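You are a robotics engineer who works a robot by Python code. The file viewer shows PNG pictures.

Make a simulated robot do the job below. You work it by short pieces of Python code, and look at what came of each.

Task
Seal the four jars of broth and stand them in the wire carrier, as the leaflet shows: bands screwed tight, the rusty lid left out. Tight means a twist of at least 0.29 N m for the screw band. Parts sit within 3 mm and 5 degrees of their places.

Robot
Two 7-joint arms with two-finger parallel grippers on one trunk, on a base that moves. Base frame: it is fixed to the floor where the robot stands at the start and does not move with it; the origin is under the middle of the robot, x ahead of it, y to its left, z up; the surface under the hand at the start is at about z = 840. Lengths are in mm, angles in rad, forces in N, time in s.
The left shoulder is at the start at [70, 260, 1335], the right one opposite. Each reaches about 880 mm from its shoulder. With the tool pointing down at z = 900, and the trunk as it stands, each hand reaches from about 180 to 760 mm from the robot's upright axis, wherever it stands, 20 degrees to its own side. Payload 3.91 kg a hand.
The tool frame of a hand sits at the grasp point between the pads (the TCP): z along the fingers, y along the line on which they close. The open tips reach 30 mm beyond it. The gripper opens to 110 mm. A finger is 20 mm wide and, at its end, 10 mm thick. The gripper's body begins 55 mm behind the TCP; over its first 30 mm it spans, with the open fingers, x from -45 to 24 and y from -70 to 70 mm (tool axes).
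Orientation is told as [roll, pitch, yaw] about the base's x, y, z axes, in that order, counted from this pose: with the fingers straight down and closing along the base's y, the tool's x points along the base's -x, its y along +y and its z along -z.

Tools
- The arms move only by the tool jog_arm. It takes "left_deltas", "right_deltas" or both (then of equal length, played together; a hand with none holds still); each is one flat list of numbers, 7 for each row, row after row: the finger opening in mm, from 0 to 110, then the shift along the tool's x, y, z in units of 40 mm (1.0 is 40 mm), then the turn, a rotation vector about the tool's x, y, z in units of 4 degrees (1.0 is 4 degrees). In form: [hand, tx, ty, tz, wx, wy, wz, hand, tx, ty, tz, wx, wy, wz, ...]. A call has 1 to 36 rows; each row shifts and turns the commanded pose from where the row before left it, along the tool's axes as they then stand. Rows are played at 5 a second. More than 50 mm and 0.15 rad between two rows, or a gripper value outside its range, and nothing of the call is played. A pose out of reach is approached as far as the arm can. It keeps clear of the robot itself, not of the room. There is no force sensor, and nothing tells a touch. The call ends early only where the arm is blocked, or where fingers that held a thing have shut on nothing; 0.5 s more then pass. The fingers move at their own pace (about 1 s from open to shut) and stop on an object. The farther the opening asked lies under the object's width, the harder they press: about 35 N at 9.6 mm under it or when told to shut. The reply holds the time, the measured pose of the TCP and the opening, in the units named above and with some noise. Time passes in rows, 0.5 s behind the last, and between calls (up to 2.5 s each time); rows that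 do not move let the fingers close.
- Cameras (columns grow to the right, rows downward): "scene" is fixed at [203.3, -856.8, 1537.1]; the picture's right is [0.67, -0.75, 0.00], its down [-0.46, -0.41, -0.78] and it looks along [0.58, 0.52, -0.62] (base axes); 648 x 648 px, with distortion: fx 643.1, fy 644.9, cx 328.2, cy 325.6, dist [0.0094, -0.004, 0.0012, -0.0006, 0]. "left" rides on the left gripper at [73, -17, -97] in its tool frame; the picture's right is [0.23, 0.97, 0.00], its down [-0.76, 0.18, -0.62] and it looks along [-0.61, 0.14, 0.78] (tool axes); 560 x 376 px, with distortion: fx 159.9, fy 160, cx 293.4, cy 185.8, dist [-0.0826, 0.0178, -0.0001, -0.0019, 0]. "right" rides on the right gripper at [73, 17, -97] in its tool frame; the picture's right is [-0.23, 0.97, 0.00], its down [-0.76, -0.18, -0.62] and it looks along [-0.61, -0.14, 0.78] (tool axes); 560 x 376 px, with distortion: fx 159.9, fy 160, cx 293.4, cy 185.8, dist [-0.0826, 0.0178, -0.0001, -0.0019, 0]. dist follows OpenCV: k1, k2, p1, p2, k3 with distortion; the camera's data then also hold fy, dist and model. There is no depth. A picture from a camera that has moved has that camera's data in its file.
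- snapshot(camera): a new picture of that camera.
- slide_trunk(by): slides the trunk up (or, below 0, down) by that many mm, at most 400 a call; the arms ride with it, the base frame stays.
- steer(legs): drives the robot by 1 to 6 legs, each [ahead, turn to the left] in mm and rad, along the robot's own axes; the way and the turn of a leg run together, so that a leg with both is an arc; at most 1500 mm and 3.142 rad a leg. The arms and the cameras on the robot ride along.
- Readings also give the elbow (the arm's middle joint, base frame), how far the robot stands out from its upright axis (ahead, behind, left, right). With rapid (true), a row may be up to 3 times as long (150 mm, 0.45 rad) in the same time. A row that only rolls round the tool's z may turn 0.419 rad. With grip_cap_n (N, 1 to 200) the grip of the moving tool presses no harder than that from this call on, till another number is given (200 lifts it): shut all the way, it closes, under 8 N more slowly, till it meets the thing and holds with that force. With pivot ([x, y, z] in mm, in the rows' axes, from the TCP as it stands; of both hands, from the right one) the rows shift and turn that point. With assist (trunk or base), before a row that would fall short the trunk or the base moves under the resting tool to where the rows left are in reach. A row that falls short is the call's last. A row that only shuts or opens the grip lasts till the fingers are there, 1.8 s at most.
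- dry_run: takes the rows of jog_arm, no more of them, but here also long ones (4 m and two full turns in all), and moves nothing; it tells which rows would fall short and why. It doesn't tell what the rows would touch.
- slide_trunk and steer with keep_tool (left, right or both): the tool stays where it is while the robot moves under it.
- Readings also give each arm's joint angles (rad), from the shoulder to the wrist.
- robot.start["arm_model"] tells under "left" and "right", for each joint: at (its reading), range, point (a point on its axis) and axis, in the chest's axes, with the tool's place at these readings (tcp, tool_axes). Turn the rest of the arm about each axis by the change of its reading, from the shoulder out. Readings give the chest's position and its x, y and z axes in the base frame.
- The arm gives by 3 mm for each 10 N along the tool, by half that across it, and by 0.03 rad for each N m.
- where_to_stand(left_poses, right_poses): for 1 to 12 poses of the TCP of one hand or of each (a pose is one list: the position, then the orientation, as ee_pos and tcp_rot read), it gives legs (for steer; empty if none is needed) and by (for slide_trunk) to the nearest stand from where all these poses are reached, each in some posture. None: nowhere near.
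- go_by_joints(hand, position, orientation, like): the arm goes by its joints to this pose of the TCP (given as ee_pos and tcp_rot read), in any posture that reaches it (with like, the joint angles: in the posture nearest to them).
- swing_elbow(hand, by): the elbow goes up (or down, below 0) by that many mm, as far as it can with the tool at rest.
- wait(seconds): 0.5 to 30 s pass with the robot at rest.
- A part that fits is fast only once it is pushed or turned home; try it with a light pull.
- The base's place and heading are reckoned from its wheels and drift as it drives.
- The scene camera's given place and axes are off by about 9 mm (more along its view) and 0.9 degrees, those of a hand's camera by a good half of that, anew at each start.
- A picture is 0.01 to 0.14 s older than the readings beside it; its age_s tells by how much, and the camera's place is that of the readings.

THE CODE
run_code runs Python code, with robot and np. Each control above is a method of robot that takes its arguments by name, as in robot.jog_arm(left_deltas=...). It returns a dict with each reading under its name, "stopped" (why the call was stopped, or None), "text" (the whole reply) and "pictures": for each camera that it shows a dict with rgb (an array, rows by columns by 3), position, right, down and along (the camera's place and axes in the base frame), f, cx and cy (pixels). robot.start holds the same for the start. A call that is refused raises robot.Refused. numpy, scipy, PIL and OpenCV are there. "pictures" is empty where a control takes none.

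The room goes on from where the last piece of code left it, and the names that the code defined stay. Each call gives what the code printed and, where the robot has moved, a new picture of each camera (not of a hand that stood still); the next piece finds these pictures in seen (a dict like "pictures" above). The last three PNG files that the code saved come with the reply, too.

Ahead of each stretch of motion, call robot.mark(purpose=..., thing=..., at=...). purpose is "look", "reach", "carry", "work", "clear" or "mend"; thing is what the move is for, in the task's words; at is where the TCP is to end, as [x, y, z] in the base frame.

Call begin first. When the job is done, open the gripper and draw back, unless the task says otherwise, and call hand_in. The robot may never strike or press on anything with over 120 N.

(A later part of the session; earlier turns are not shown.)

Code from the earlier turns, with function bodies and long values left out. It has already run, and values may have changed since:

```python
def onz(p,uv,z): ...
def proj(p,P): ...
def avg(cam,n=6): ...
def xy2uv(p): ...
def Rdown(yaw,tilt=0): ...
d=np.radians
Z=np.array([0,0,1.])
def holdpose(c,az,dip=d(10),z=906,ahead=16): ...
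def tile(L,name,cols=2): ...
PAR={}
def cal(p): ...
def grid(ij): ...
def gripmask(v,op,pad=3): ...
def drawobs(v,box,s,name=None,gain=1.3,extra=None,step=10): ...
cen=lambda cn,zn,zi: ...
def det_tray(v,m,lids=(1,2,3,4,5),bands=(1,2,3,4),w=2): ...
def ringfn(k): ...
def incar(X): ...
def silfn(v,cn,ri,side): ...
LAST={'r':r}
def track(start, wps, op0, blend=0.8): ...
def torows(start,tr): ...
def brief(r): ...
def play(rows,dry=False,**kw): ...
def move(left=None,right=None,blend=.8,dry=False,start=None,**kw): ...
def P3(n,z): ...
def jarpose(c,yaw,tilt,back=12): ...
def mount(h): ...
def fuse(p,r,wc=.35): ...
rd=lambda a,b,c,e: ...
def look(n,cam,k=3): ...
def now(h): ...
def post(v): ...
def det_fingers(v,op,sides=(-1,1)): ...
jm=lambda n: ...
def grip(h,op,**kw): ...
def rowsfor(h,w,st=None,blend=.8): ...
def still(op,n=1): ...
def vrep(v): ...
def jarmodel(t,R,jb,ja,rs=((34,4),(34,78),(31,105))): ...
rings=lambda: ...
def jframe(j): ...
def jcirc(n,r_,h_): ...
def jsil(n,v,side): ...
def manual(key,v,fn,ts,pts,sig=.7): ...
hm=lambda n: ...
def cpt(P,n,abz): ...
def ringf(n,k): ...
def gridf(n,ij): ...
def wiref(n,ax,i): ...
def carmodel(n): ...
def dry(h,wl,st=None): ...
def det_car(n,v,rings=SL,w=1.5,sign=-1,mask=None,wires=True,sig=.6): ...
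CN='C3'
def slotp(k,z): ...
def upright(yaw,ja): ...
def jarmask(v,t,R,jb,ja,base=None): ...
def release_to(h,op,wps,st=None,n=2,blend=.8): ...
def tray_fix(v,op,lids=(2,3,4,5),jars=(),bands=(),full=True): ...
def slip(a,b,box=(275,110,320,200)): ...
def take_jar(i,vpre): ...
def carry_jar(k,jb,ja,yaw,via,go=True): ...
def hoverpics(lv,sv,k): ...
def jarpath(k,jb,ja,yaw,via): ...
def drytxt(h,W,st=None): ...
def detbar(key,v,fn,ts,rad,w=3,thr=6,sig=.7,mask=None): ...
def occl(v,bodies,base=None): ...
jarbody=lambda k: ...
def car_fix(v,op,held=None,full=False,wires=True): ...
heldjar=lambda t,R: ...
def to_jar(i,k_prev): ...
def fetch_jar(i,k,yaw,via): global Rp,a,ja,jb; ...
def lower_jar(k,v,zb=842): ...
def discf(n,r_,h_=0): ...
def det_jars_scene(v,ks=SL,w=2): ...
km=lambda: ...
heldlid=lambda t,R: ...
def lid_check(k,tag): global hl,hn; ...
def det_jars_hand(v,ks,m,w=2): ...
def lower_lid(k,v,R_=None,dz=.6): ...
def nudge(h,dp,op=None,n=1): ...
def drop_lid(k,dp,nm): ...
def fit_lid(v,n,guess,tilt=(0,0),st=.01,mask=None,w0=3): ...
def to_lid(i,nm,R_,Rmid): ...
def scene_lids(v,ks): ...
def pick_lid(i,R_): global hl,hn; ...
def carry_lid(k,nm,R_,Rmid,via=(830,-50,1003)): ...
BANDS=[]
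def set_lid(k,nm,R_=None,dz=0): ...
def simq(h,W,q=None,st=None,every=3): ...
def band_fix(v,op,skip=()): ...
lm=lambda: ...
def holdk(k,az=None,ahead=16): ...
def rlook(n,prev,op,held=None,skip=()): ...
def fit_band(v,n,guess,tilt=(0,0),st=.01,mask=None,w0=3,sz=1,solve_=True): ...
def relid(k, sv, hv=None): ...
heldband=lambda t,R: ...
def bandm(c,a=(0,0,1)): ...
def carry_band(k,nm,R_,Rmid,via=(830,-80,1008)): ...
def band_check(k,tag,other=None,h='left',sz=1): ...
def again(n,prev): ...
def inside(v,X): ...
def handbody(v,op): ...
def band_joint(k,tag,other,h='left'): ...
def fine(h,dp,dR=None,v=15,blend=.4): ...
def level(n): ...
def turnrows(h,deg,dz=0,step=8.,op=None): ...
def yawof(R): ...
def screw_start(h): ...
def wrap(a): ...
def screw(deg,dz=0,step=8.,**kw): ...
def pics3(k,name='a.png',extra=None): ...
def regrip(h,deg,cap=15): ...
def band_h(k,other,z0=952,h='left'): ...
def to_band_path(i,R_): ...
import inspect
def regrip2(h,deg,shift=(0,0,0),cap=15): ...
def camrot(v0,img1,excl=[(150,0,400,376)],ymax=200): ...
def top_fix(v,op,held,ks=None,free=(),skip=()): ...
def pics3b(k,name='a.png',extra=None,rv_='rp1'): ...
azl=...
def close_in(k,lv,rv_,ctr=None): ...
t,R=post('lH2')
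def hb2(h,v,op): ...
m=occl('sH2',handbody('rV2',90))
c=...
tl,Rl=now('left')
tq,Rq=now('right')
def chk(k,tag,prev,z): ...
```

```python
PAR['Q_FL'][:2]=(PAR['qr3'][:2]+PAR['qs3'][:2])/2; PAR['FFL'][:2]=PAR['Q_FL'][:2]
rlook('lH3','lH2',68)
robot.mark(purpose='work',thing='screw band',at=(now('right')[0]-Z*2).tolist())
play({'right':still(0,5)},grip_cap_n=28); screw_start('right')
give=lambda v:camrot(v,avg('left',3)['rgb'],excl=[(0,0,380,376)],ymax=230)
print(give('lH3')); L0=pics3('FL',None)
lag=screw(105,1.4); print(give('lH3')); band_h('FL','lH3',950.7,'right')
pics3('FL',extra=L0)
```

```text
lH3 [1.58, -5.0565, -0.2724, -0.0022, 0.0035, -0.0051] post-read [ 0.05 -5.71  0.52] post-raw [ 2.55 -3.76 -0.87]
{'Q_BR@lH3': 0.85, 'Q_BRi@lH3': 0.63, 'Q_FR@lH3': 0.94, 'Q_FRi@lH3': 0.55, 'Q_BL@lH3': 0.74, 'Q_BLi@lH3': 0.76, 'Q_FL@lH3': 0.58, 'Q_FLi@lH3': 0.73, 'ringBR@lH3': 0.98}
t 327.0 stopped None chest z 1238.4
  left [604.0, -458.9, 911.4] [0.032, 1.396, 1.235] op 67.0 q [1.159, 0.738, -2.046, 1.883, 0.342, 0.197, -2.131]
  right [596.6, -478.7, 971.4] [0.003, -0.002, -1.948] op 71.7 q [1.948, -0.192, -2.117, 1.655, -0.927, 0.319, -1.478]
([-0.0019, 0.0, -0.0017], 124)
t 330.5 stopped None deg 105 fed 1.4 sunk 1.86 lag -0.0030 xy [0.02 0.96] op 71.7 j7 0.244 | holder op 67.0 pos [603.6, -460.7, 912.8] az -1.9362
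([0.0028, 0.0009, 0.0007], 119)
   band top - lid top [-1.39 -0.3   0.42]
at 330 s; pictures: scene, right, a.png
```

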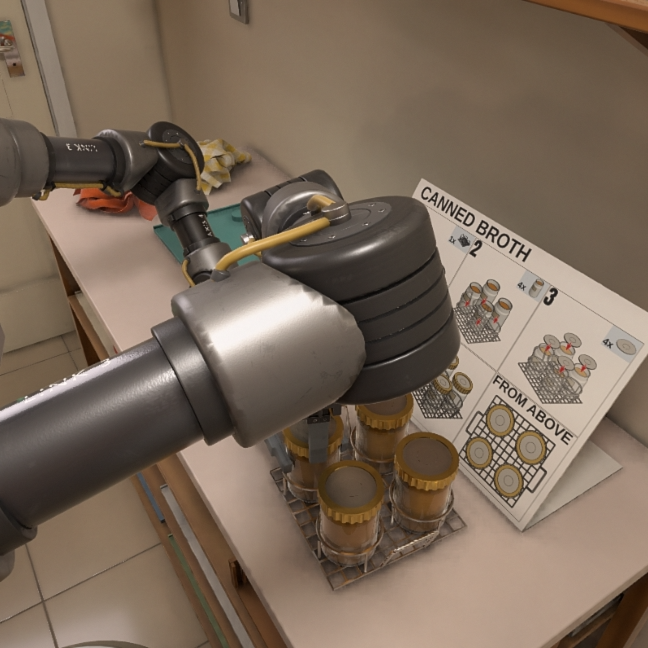

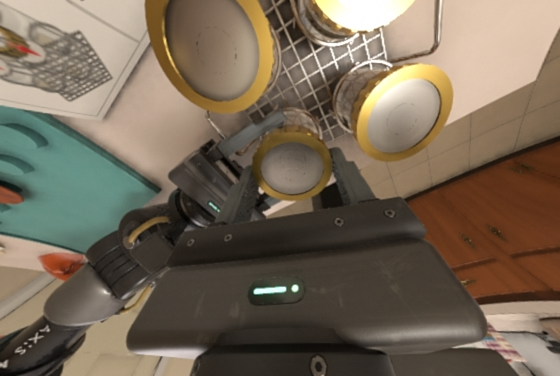

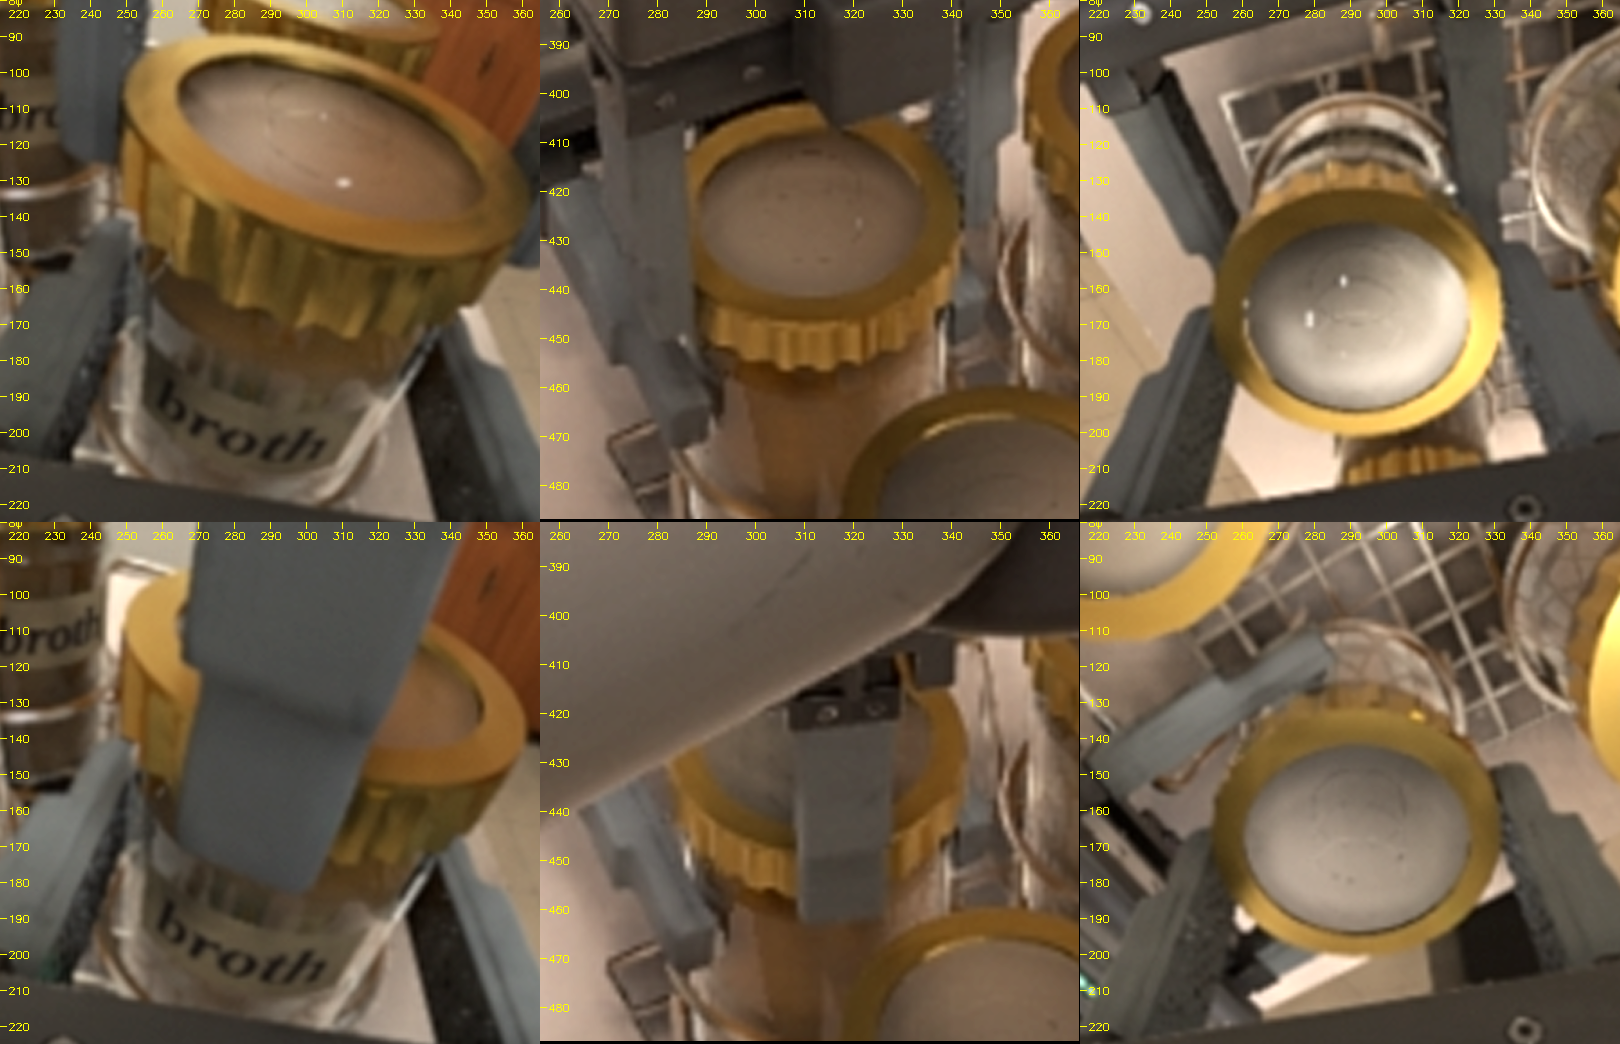

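```python
L0=pics3('FL',None)
for dg in (36,24,24,24):
    lag=screw(dg,dg/72,step=6); gv=give('lH3'); print(gv)
    if gv[0][2]<-.007 or lag>.011: break
pics3('FL',extra=L0)
```

```text
t 332.2 stopped None deg 141 fed 1.9 sunk 2.78 lag 0.0008 xy [0.44 0.75] op 71.7 j7 0.867 | holder op 67.0 pos [603.1, -461.0, 912.8] az -1.9373
([-0.0013, -0.0001, -0.0005], 125)
t 333.5 stopped None deg 165 fed 2.2 sunk 2.54 lag -0.0003 xy [0.41 1.8 ] op 71.7 j7 1.288 | holder op 67.0 pos [604.2, -460.6, 912.5] az -1.9375
([-0.0, -0.0005, -0.001], 114)
t 334.8 stopped None deg 189 fed 2.6 sunk 2.54 lag -0.0000 xy [0.33 1.3 ] op 71.7 j7 1.709 | holder op 67.0 pos [602.8, -460.5, 912.8] az -1.9386
([-0.001, -0.0004, -0.0027], 129)
t 336.1 stopped None deg 213 fed 2.9 sunk 3.15 lag 0.0353 xy [-0.09  0.6 ] op 72.5 j7 2.096 | holder op 67.0 pos [604.2, -460.2, 913.0] az -1.9659
([-0.0011, 0.0028, -0.0297], 129)
at 336 s; pictures: scene, right, a.png
```

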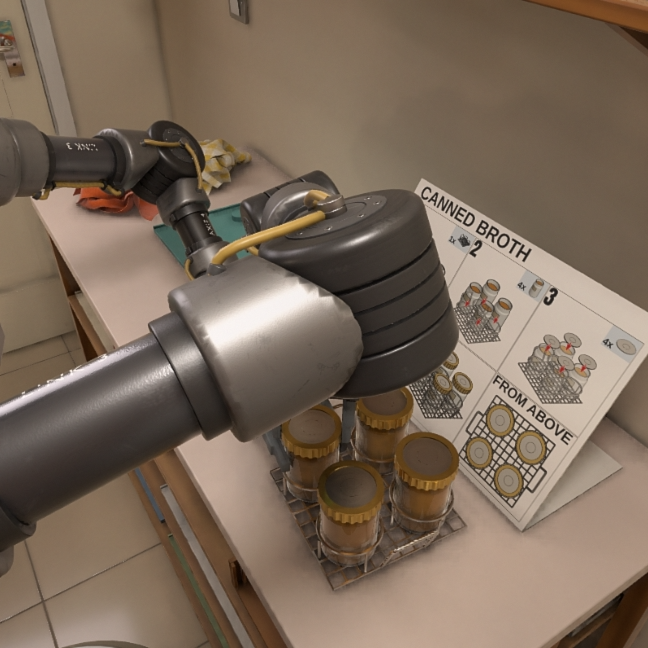

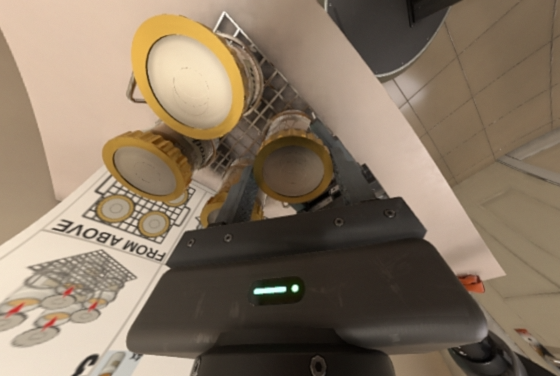

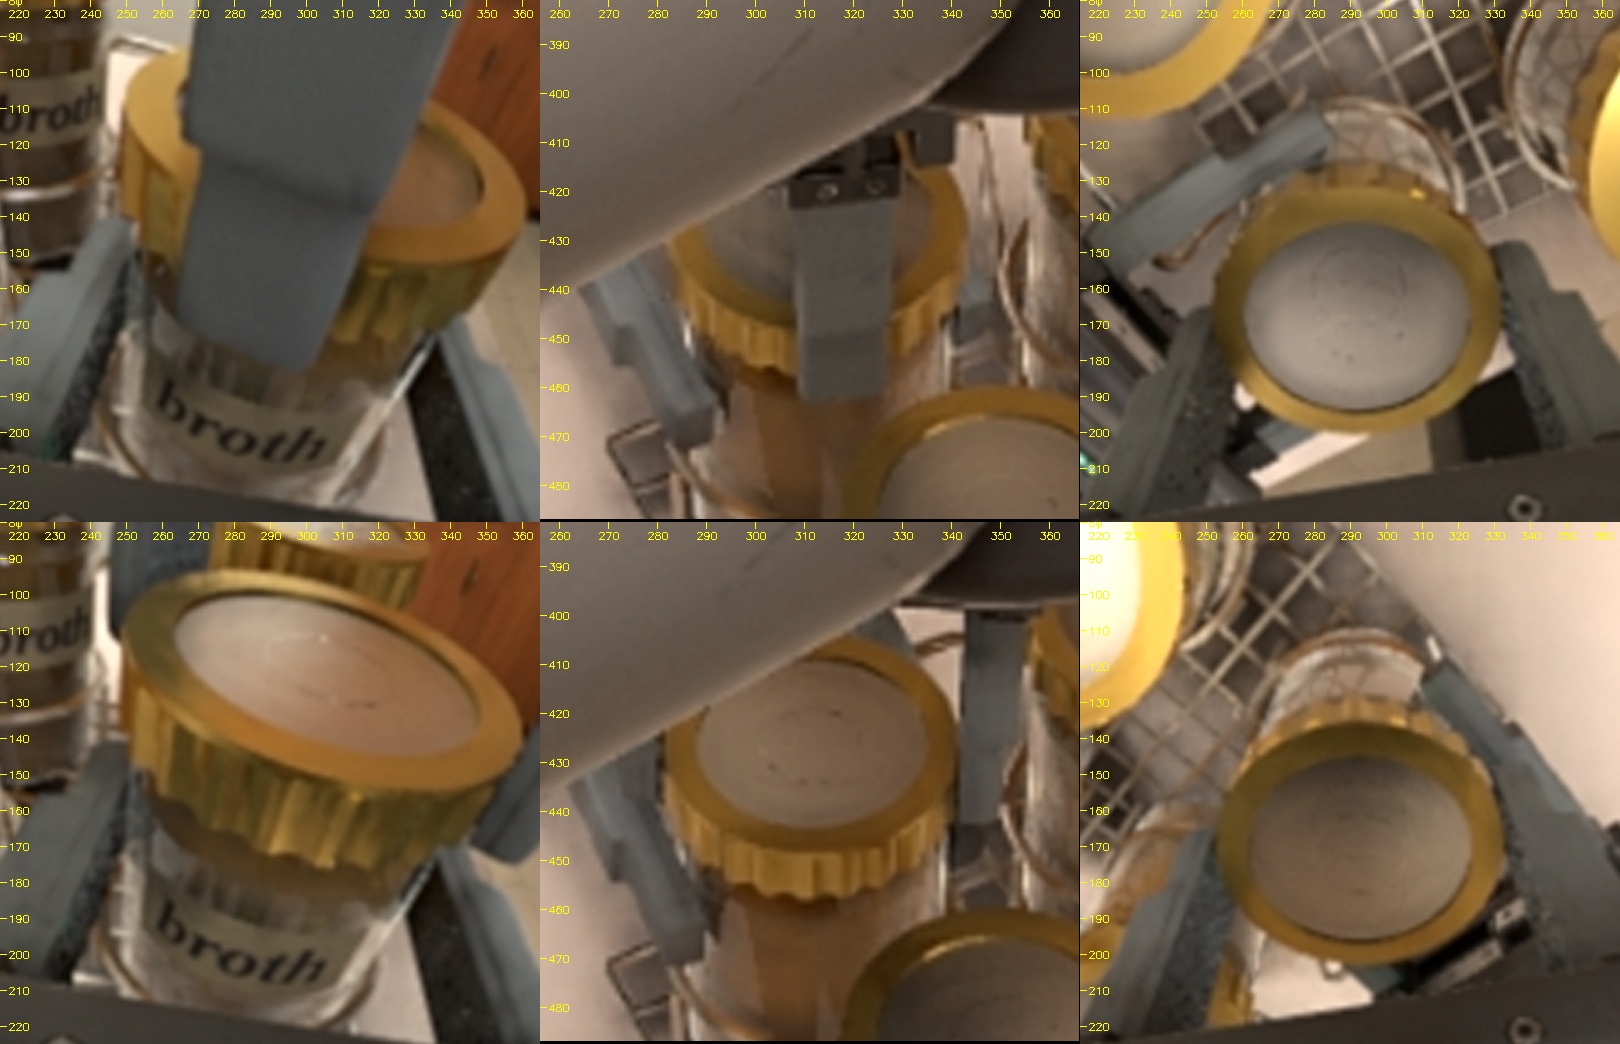

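```python
robot.mark(purpose='clear',thing='screw band',at=(now('right')[0]+Z*32).tolist())
play({'right':still(88,3),'left':np.vstack([still(0,2),still(84,2)])}); BANDS.append('FL')
print(give('lH3'))
look('sH4','scene'); msk=np.ones((648,648),bool)
tl,Rl=now('left'); print('jar in left by reading',Rl.T@(P3('Q_FL',910)-tl))
k='BL'; p,Rh=holdpose(P3('Q_BL',0),azl,d(10),910,16); p=p-[1.3,-2.5,0]
Wl=[dict(p=tl-Rl[:,2]*88,v=100),dict(p=p-Rh[:,2]*88+Z*2,R=Rh,v=120),dict(p=p-Rh[:,2]*55+Z*1,v=70)]
tq,Rq=now('right'); y0=yawof(Rq)
Wr=[dict(p=tq+Z*36,v=100,op=90),dict(p=(slotp('FL',1010)+slotp('BL',1010))/2,R=Rdown(y0+d(90)),w=.73),dict(p=P3('Q_BL',1003)-[2.5,-.5,0],R=Rdown(y0+d(180)),w=.73),dict(p=P3('Q_BL',996)-[2.5,-.5,0],v=40)]
x=move(left=Wl,right=Wr,dry=True); simq('right',Wr,every=5)
for P_,R_,o_ in track(now('left'),Wl,84):
    print(min(np.linalg.norm((P_+R_@[0,s*y,z])[:2]-slotp(j,0)[:2]) for s in(-1,1) for y in(42,53) for z in(0,15,30) for j in('FL','BL')).round(1),end=' ')
```

```text
t 337.9 stopped None chest z 1239.0
  left [603.9, -460.0, 912.6] [0.032, 1.402, 1.238] op 83.9 q [1.154, 0.738, -2.046, 1.88, 0.347, 0.201, -2.135]
  right [596.7, -478.8, 968.1] [0.006, 0.002, 0.616] op 88.2 q [1.785, -0.129, -1.899, 1.604, -1.204, 0.206, 2.131]
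([-0.0038, 0.0013, 0.0], 127)
jar in left by reading [ 0.62 -2.87 18.88]
29 rows
every row is in reach
0 [ 1.79 -0.13 -1.9   1.61 -1.2   0.21  2.13] 0.0 elbow [ 616. -508. 1309.] j5 [ 689. -298. 1234.] j6 [ 705. -300. 1158.]
5 [ 1.89 -0.13 -1.92  1.59 -1.17  0.31  1.82] 0.0 elbow [ 608. -503. 1345.] j5 [ 692. -297. 1269.] j6 [ 715. -300. 1195.]
10 [ 1.94 -0.18 -2.03  1.5  -1.06  0.4   1.09] 0.0 elbow [ 604. -486. 1361.] j5 [ 708. -297. 1269.] j6 [ 738. -301. 1198.]
15 [ 1.98 -0.23 -2.14  1.41 -0.96  0.5   0.36] 0.0 elbow [ 601. -468. 1369.] j5 [ 724. -297. 1267.] j6 [ 760. -303. 1199.]
20 [ 2.   -0.28 -2.25  1.32 -0.87  0.58 -0.36] 0.0 elbow [ 600. -452. 1369.] j5 [ 740. -298. 1261.] j6 [ 781. -306. 1196.]
25 [ 1.99 -0.32 -2.34  1.23 -0.79  0.66 -1.03] 0.0 elbow [ 601. -437. 1363.] j5 [ 755. -300. 1253.] j6 [ 801. -309. 1191.]
40.0 40.0 40.8 48.8 62.3 76.1 78.1 74.8 73.7 75.3 74.5 67.3 60.0 57.1 56.8
at 338 s; pictures: scene, right, left
```

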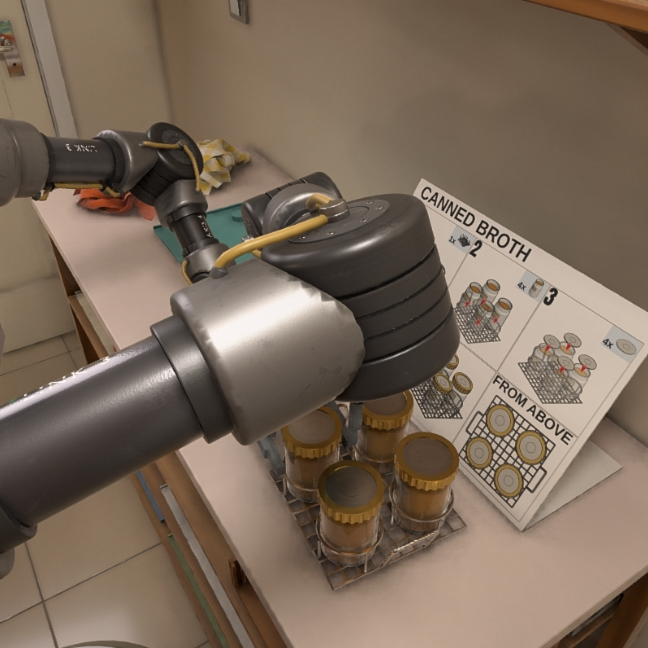

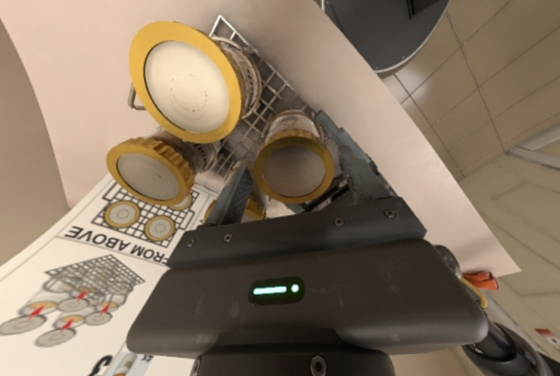

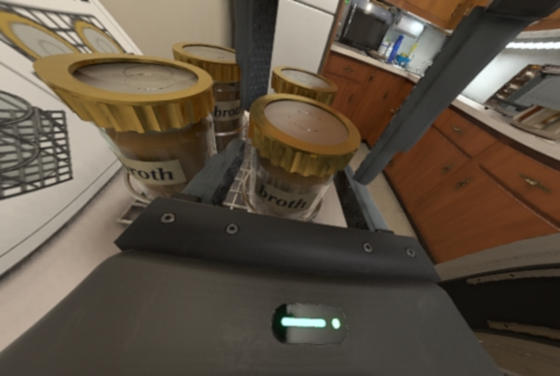

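```python
S=cal('sB4')
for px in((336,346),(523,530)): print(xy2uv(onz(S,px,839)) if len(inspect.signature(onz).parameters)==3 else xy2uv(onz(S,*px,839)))
p,Rh=holdpose(P3('Q_BL',0),azl,d(10),910,16)
for bk in(0,80):
    print([xy2uv(p+Rh@[x,-70,z-bk]).round().tolist() for x in(-45,24) for z in(-55,-85,-110)])
```

```text
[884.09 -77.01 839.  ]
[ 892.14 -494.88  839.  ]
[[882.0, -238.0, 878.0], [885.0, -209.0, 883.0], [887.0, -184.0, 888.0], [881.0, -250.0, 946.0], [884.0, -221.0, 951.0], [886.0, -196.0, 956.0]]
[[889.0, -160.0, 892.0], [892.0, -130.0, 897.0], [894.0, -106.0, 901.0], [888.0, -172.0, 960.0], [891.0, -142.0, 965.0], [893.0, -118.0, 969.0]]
at 338 s; pictures: none, as the robot has not moved
```

```python
offL=np.array([1.6,-3.6,0]); p=p-offL
Wl=[dict(p=tl-Rl[:,2]*80,v=90),dict(p=p-Rh[:,2]*80+Z*2,R=Rh,v=90),dict(p=p-Rh[:,2]*50+Z*1,v=50)]
robot.mark(purpose='reach',thing='jar of broth',at=p.tolist())
move(left=Wl,right=Wr)
PAR['Q_FL'][2]=950.4
rlook('rV5','rV3',90); t,R=post('rV5'); print('band in right hand',R.T@(PAR['Q_BL'][:3]-t), R[:,2].round(4).tolist())
rlook('lH5','lH2',84); t,R=post('lH5'); print('jar in left hand',R.T@(P3('Q_BL',910)-t))
t,R=now('left'); print('by reading+off',R.T@(P3('Q_BL',910)-t-offL))
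fp=np.array([[x,s*y,z] for x in(10,) for s in(-1,1) for y in(42,52) for z in np.arange(-30,31,10)])
tile([drawobs('rV5',(200,20,420,230),4,None,gain=1.2,extra=[fp@R.T+t+offL]),drawobs('lH5',(200,40,420,230),4,None,gain=1.2)],'a.png',2)
```

```text
t 344.4 stopped None chest z 1238.2
  left [714.3, -451.0, 924.0] [0.011, 1.395, 1.22] op 83.9 q [1.241, 0.764, -2.021, 1.599, 0.326, 0.492, -1.963]
  right [688.5, -513.9, 996.7] [0.001, -0.001, -2.52] op 88.2 q [1.901, -0.288, -2.175, 1.15, -1.033, 0.562, -1.257]
  err left [0.79 0.11 1.51] [0.0023, 0.0008, 0.0013] reading-cam [-0.04 -0.02 -0.39]
  err right [-1.03  1.76  0.93] [-0.0021, 0.0014, 0.0065] reading-cam [-0.04  0.39  0.23]
rV5 [3.5491, -2.009, 0.0779, 0.0006, 0.0016, -0.0008] post-read [ 3.16 -1.54  0.41] post-raw [ 3.71 -2.52 -0.25]
{'ringFL@rV5': 1.0, 'ringFR@rV5': 0.38, 'ringBL@rV5': 0.37, 'Q_BRi@rV5': 0.41, 'Q_BL@rV5': 0.26, 'Q_BLi@rV5': 0.69, 'Q_FLi@rV5': 0.25}
band in right hand [ 0.07  0.44 44.49] [-0.003, -0.0015, -1.0]
lH5 [-0.0624, -4.1337, -1.6965, -0.0028, 0.0015, -0.0003] post-read [-0.37 -4.72 -1.47] post-raw [ 0.08 -3.68 -1.38]
{'ringBL@lH5': 0.56, 'Q_BR@lH5': 0.88, 'Q_BRi@lH5': 0.68, 'Q_FR@lH5': 1.02, 'Q_FRi@lH5': 0.61, 'Q_BL@lH5': 0.63, 'Q_BLi@lH5': 0.7, 'Q_FL@lH5': 0.79, 'Q_FLi@lH5': 0.71}
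jar in left hand [-1.3  -0.69 65.23]
by reading+off [-2.28  0.76 66.82]
at 344 s; pictures: scene, right, left, a.png
```

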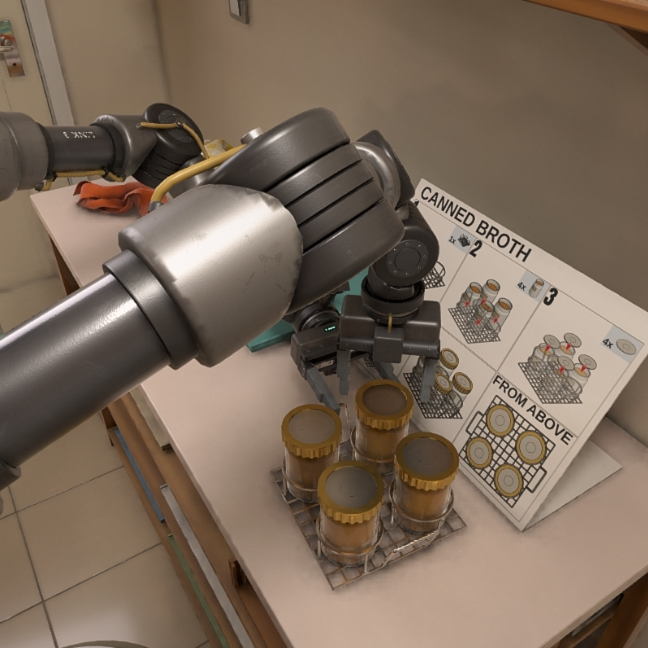

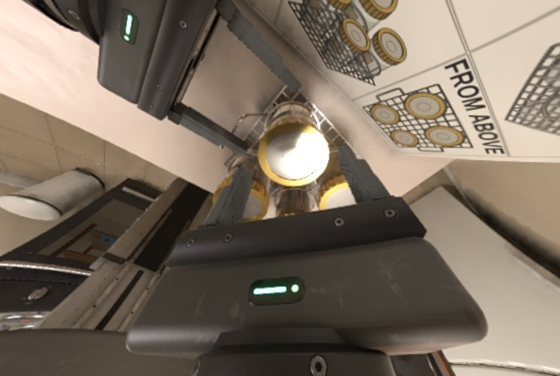

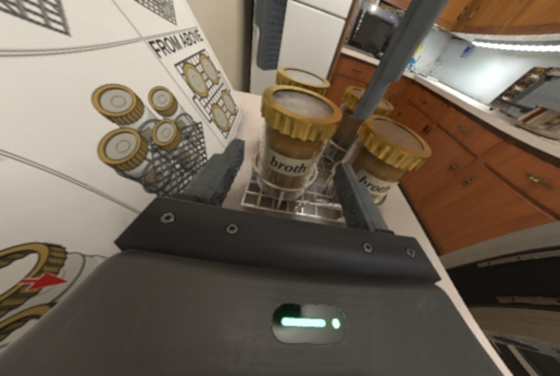

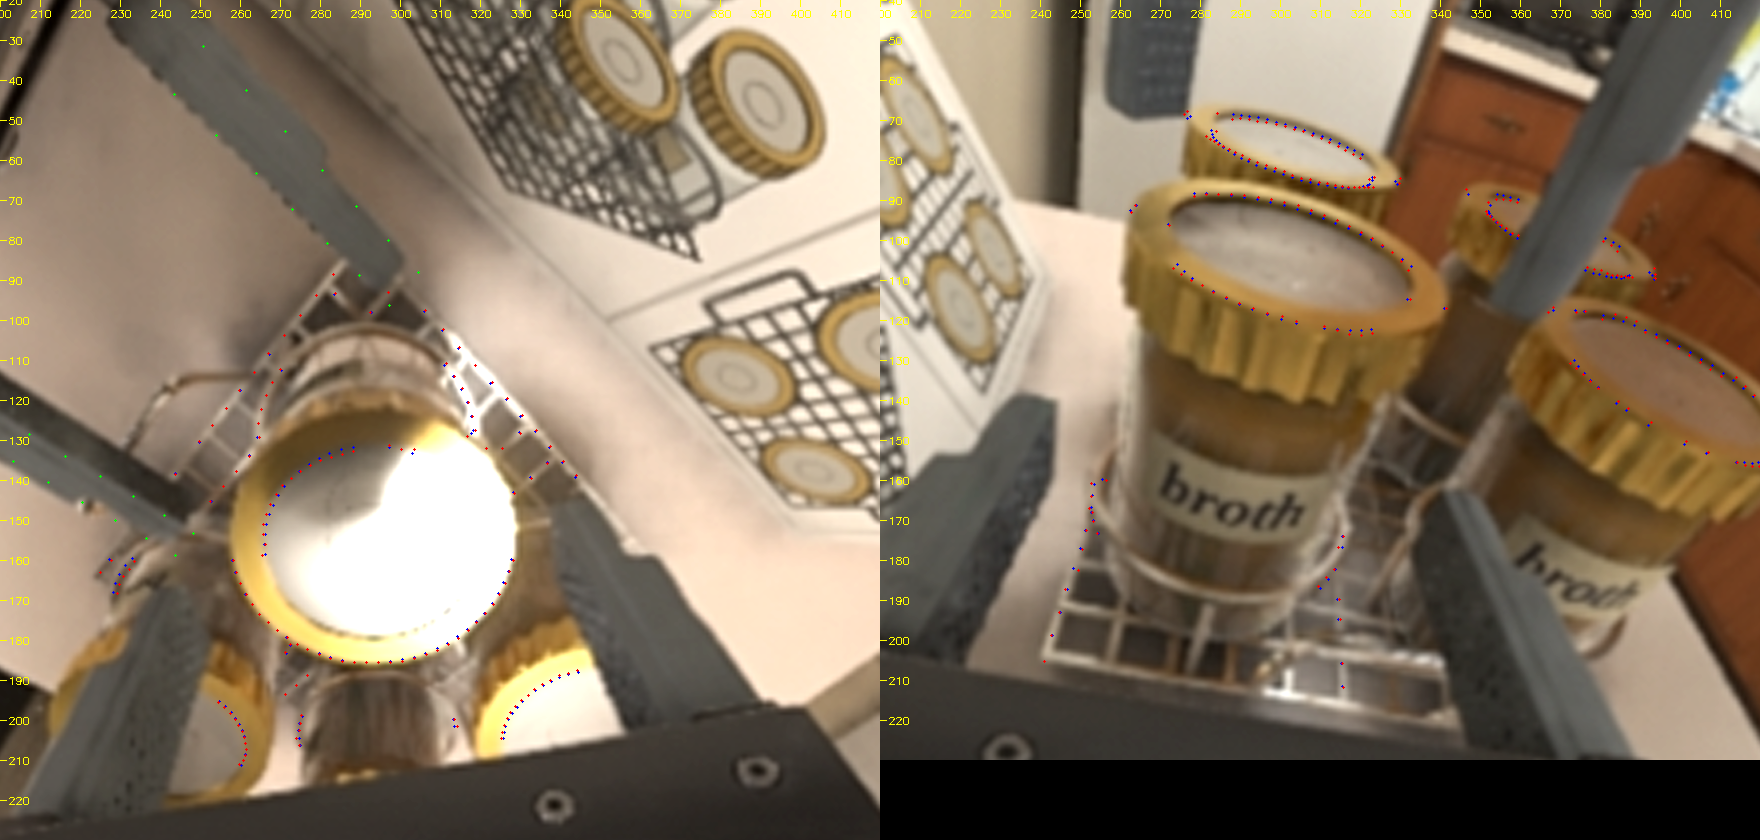

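```python
tl,Rl=now('left'); tq,Rq=now('right'); sh=np.array([.2,2.0,0])
dp=Rq@[.07,.44,44.49-19.3]+sh
move(left=[dict(p=tl+Rl@[-1.8,0,50],R=Rh,v=55)],right=[dict(p=tq+dp,v=28)],blend=.6)
play({'left':still(0,4)},grip_cap_n=15); play({'left':still(0,1)},grip_cap_n=200)
o=chk('BL','6','rV5',952.6)
```

```text
t 346.2 stopped None chest z 1238.2
  left [696.2, -497.3, 912.3] [0.01, 1.396, 1.219] op 83.9 q [1.208, 0.656, -1.991, 1.548, 0.318, 0.429, -1.96]
  right [689.5, -512.6, 974.1] [0.002, 0.0, -2.517] op 88.2 q [1.854, -0.302, -2.199, 1.126, -1.014, 0.536, -1.26]
  err left [-0.94 -0.42 -0.48] [0.0015, 0.0007, 0.0014] reading-cam [-0.69 -0.25 -0.2 ]
  err right [ 0.53 -0.6   1.83] [-0.0003, -0.0012, 0.0018] reading-cam [ 0.11  0.17 -0.52]
t 348.7 stopped None chest z 1238.2
  left [697.8, -497.5, 911.5] [-0.01, 1.395, 1.198] op 67.7 q [1.206, 0.656, -1.99, 1.548, 0.319, 0.428, -1.965]
  right [689.9, -512.6, 973.9] [0.001, -0.001, -2.519] op 88.2 q [1.854, -0.302, -2.197, 1.126, -1.014, 0.536, -1.26]
t 349.3 stopped None chest z 1238.2
  left [697.9, -497.6, 911.6] [-0.007, 1.392, 1.204] op 67.3 q [1.208, 0.654, -1.99, 1.548, 0.318, 0.426, -1.963]
  right [689.9, -512.4, 973.9] [0.001, 0.0, -2.517] op 88.2 q [1.854, -0.302, -2.197, 1.126, -1.014, 0.536, -1.26]
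rV6 [3.3853, -2.4006, -1.2417, 0.0004, -0.0, -0.0003] post-read [ 3.21 -2.26 -1.77] post-raw [ 3.69 -2.48 -0.3 ]
{'ringFR@rV6': 0.28, 'ringBL@rV6': 0.83, 'Q_FLi@rV6': 0.24}
{'qr6@rV6': 0.16, 'qr6i@rV6': 0.54, 'qr6j@rV6': 0.81}
qr6 in hand [-1.87  0.15 19.3 ] normal [-0.001, 0.002, -1.0]
right cam: band-slot [ -0.61  -2.35 952.83]
{'qs6@sH6': 0.52, 'qs6i@sH6': 0.33, 'qs6j@sH6': 0.61}
scene: band-slot [ -0.59  -2.35 952.61]
at 349 s; pictures: scene, right, left, a.png
```

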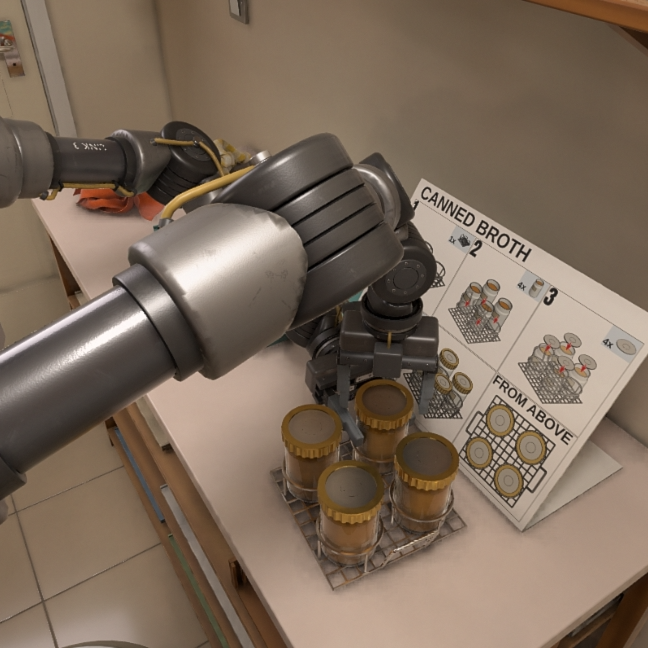

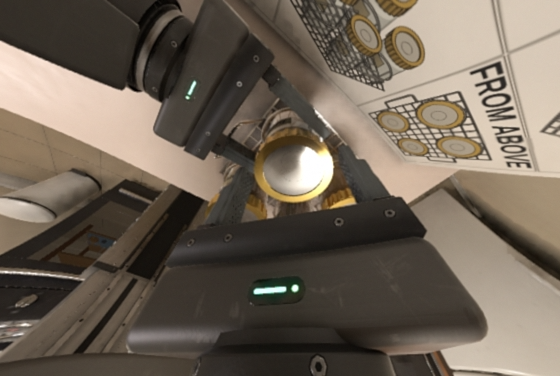

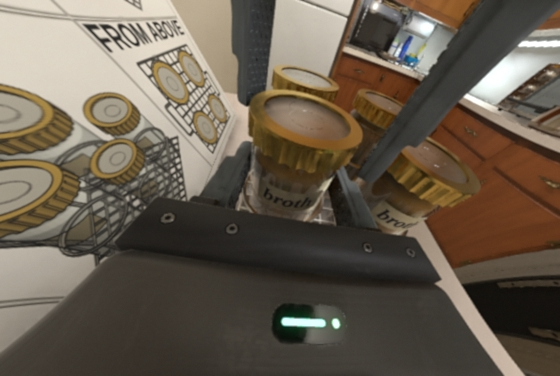

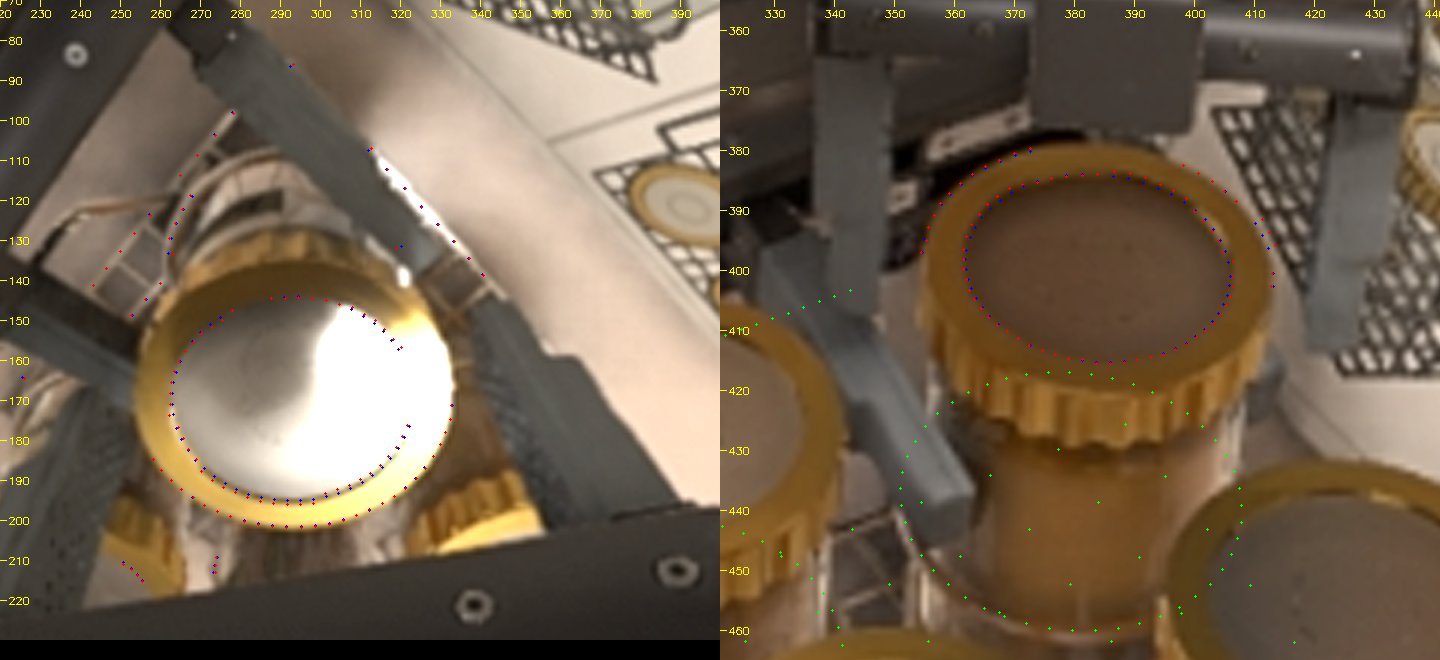

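```python
tl,Rl=now('left'); tq,Rq=now('right')
robot.mark(purpose='carry',thing='jar of broth',at=(tl+[.6,2.2,0]).tolist())
move(left=[dict(p=tl+[.6,2.2,0],v=8)],right=[dict(p=tq+[-.7,.8,0],v=8)],blend=.4)
o=chk('BL','7','rV6',952.6)
```

```text
t 350.5 stopped None chest z 1238.2
  left [696.8, -496.0, 912.8] [-0.005, 1.393, 1.203] op 67.2 q [1.206, 0.66, -1.99, 1.552, 0.318, 0.429, -1.965]
  right [689.3, -512.2, 972.5] [0.003, 0.001, -2.52] op 88.2 q [1.852, -0.3, -2.196, 1.131, -1.014, 0.531, -1.257]
  err left [-0.77 -0.88  1.06] [-0.0008, 0.0007, -0.0013] reading-cam [ 0.03  0.02 -0.  ]
  err right [ 0.12 -0.96 -1.28] [0.0001, -0.0012, -0.0011] reading-cam [ 0.28 -0.15 -0.4 ]
rV7 [3.1675, -1.1106, -1.2147, 0.001, 0.0004, -0.0017] post-read [ 2.92 -1.17 -1.61] post-raw [ 3.34 -0.35 -0.47]
{'ringFL@rV7': 0.85, 'ringBL@rV7': 1.05, 'Q_FLi@rV7': 0.1}
{'qr7@rV7': 0.17, 'qr7i@rV7': 0.38, 'qr7j@rV7': 0.86}
qr7 in hand [ 0.29 -0.21 18.27] normal [-0.001, 0.001, -1.0]
right cam: band-slot [  0.06   0.5  952.62]
{'qs7@sH7': 0.23, 'qs7i@sH7': 0.31, 'qs7j@sH7': 0.55}
scene: band-slot [ -0.52  -0.36 952.6 ]
at 351 s; pictures: scene, a.png
```

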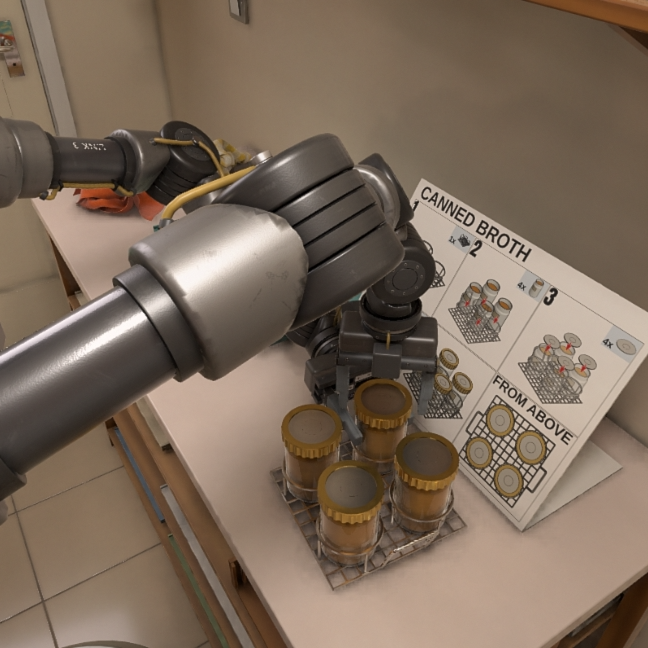

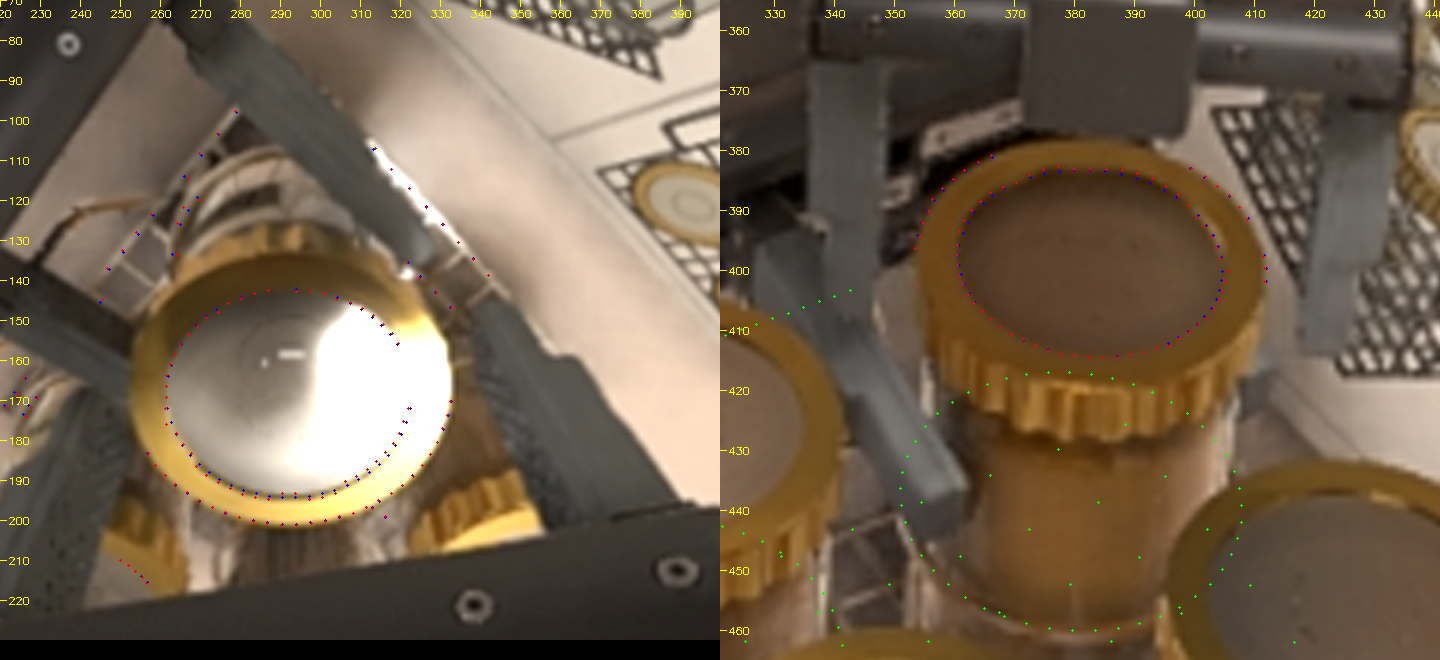

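```python
PAR['Q_BL'][:2]=(PAR['qr7'][:2]+PAR['qs7'][:2])/2; PAR['FBL'][:2]=PAR['Q_BL'][:2]
rlook('lH7','lH5',68)
robot.mark(purpose='work',thing='screw band',at=(now('right')[0]-Z*2).tolist())
play({'right':still(0,5)},grip_cap_n=28); screw_start('right')
print(give('lH7')); L0=pics3('BL',None)
for dg in (150,14,14,14,14):
    lag=screw(dg,dg/72,step=8 if dg>50 else 5); gv=give('lH7'); print(gv)
    if gv[0][2]<-.016 or lag>.02 or LAST['r']['stopped']: break
pics3('BL',extra=L0)
```

```text
lH7 [-0.7907, -4.4635, -2.8654, -0.0074, 0.0024, -0.0] post-read [-0.98 -5.1  -2.28] post-raw [-1.03 -5.08 -2.18]
{'Q_BR@lH7': 0.83, 'Q_BRi@lH7': 0.67, 'Q_FR@lH7': 0.78, 'Q_FRi@lH7': 0.78, 'Q_BL@lH7': 0.72, 'Q_BLi@lH7': 0.63, 'Q_FL@lH7': 0.77, 'Q_FLi@lH7': 0.44, 'ringBL@lH7': 0.76}
t 352.3 stopped None chest z 1238.2
  left [696.9, -495.9, 912.8] [-0.005, 1.393, 1.203] op 67.2 q [1.206, 0.66, -1.99, 1.55, 0.319, 0.429, -1.965]
  right [689.7, -512.9, 972.1] [0.001, -0.003, -2.518] op 72.3 q [1.854, -0.302, -2.197, 1.127, -1.016, 0.536, -1.258]
([-0.0003, 0.0001, -0.0003], 145)
t 356.7 stopped None deg 150 fed 2.1 sunk 1.56 lag -0.0054 xy [-0.47  1.36] op 72.3 j7 1.196 | holder op 67.2 pos [695.4, -496.4, 912.4] az -1.9356
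([-0.0005, -0.0017, -0.0019], 133)
t 358.0 stopped None deg 164 fed 2.3 sunk 1.24 lag 0.0119 xy [0.25 1.76] op 72.3 j7 1.415 | holder op 67.2 pos [695.4, -496.0, 912.3] az -1.9491
([-0.0038, -0.0025, -0.015], 146)
t 359.1 stopped None deg 178 fed 2.5 sunk 1.08 lag 0.0258 xy [0.36 1.72] op 71.7 j7 1.672 | holder op 67.2 pos [695.3, -496.5, 912.3] az -1.9610
([-0.0024, -0.003, -0.0267], 144)
at 359 s; pictures: scene, right, a.png
```

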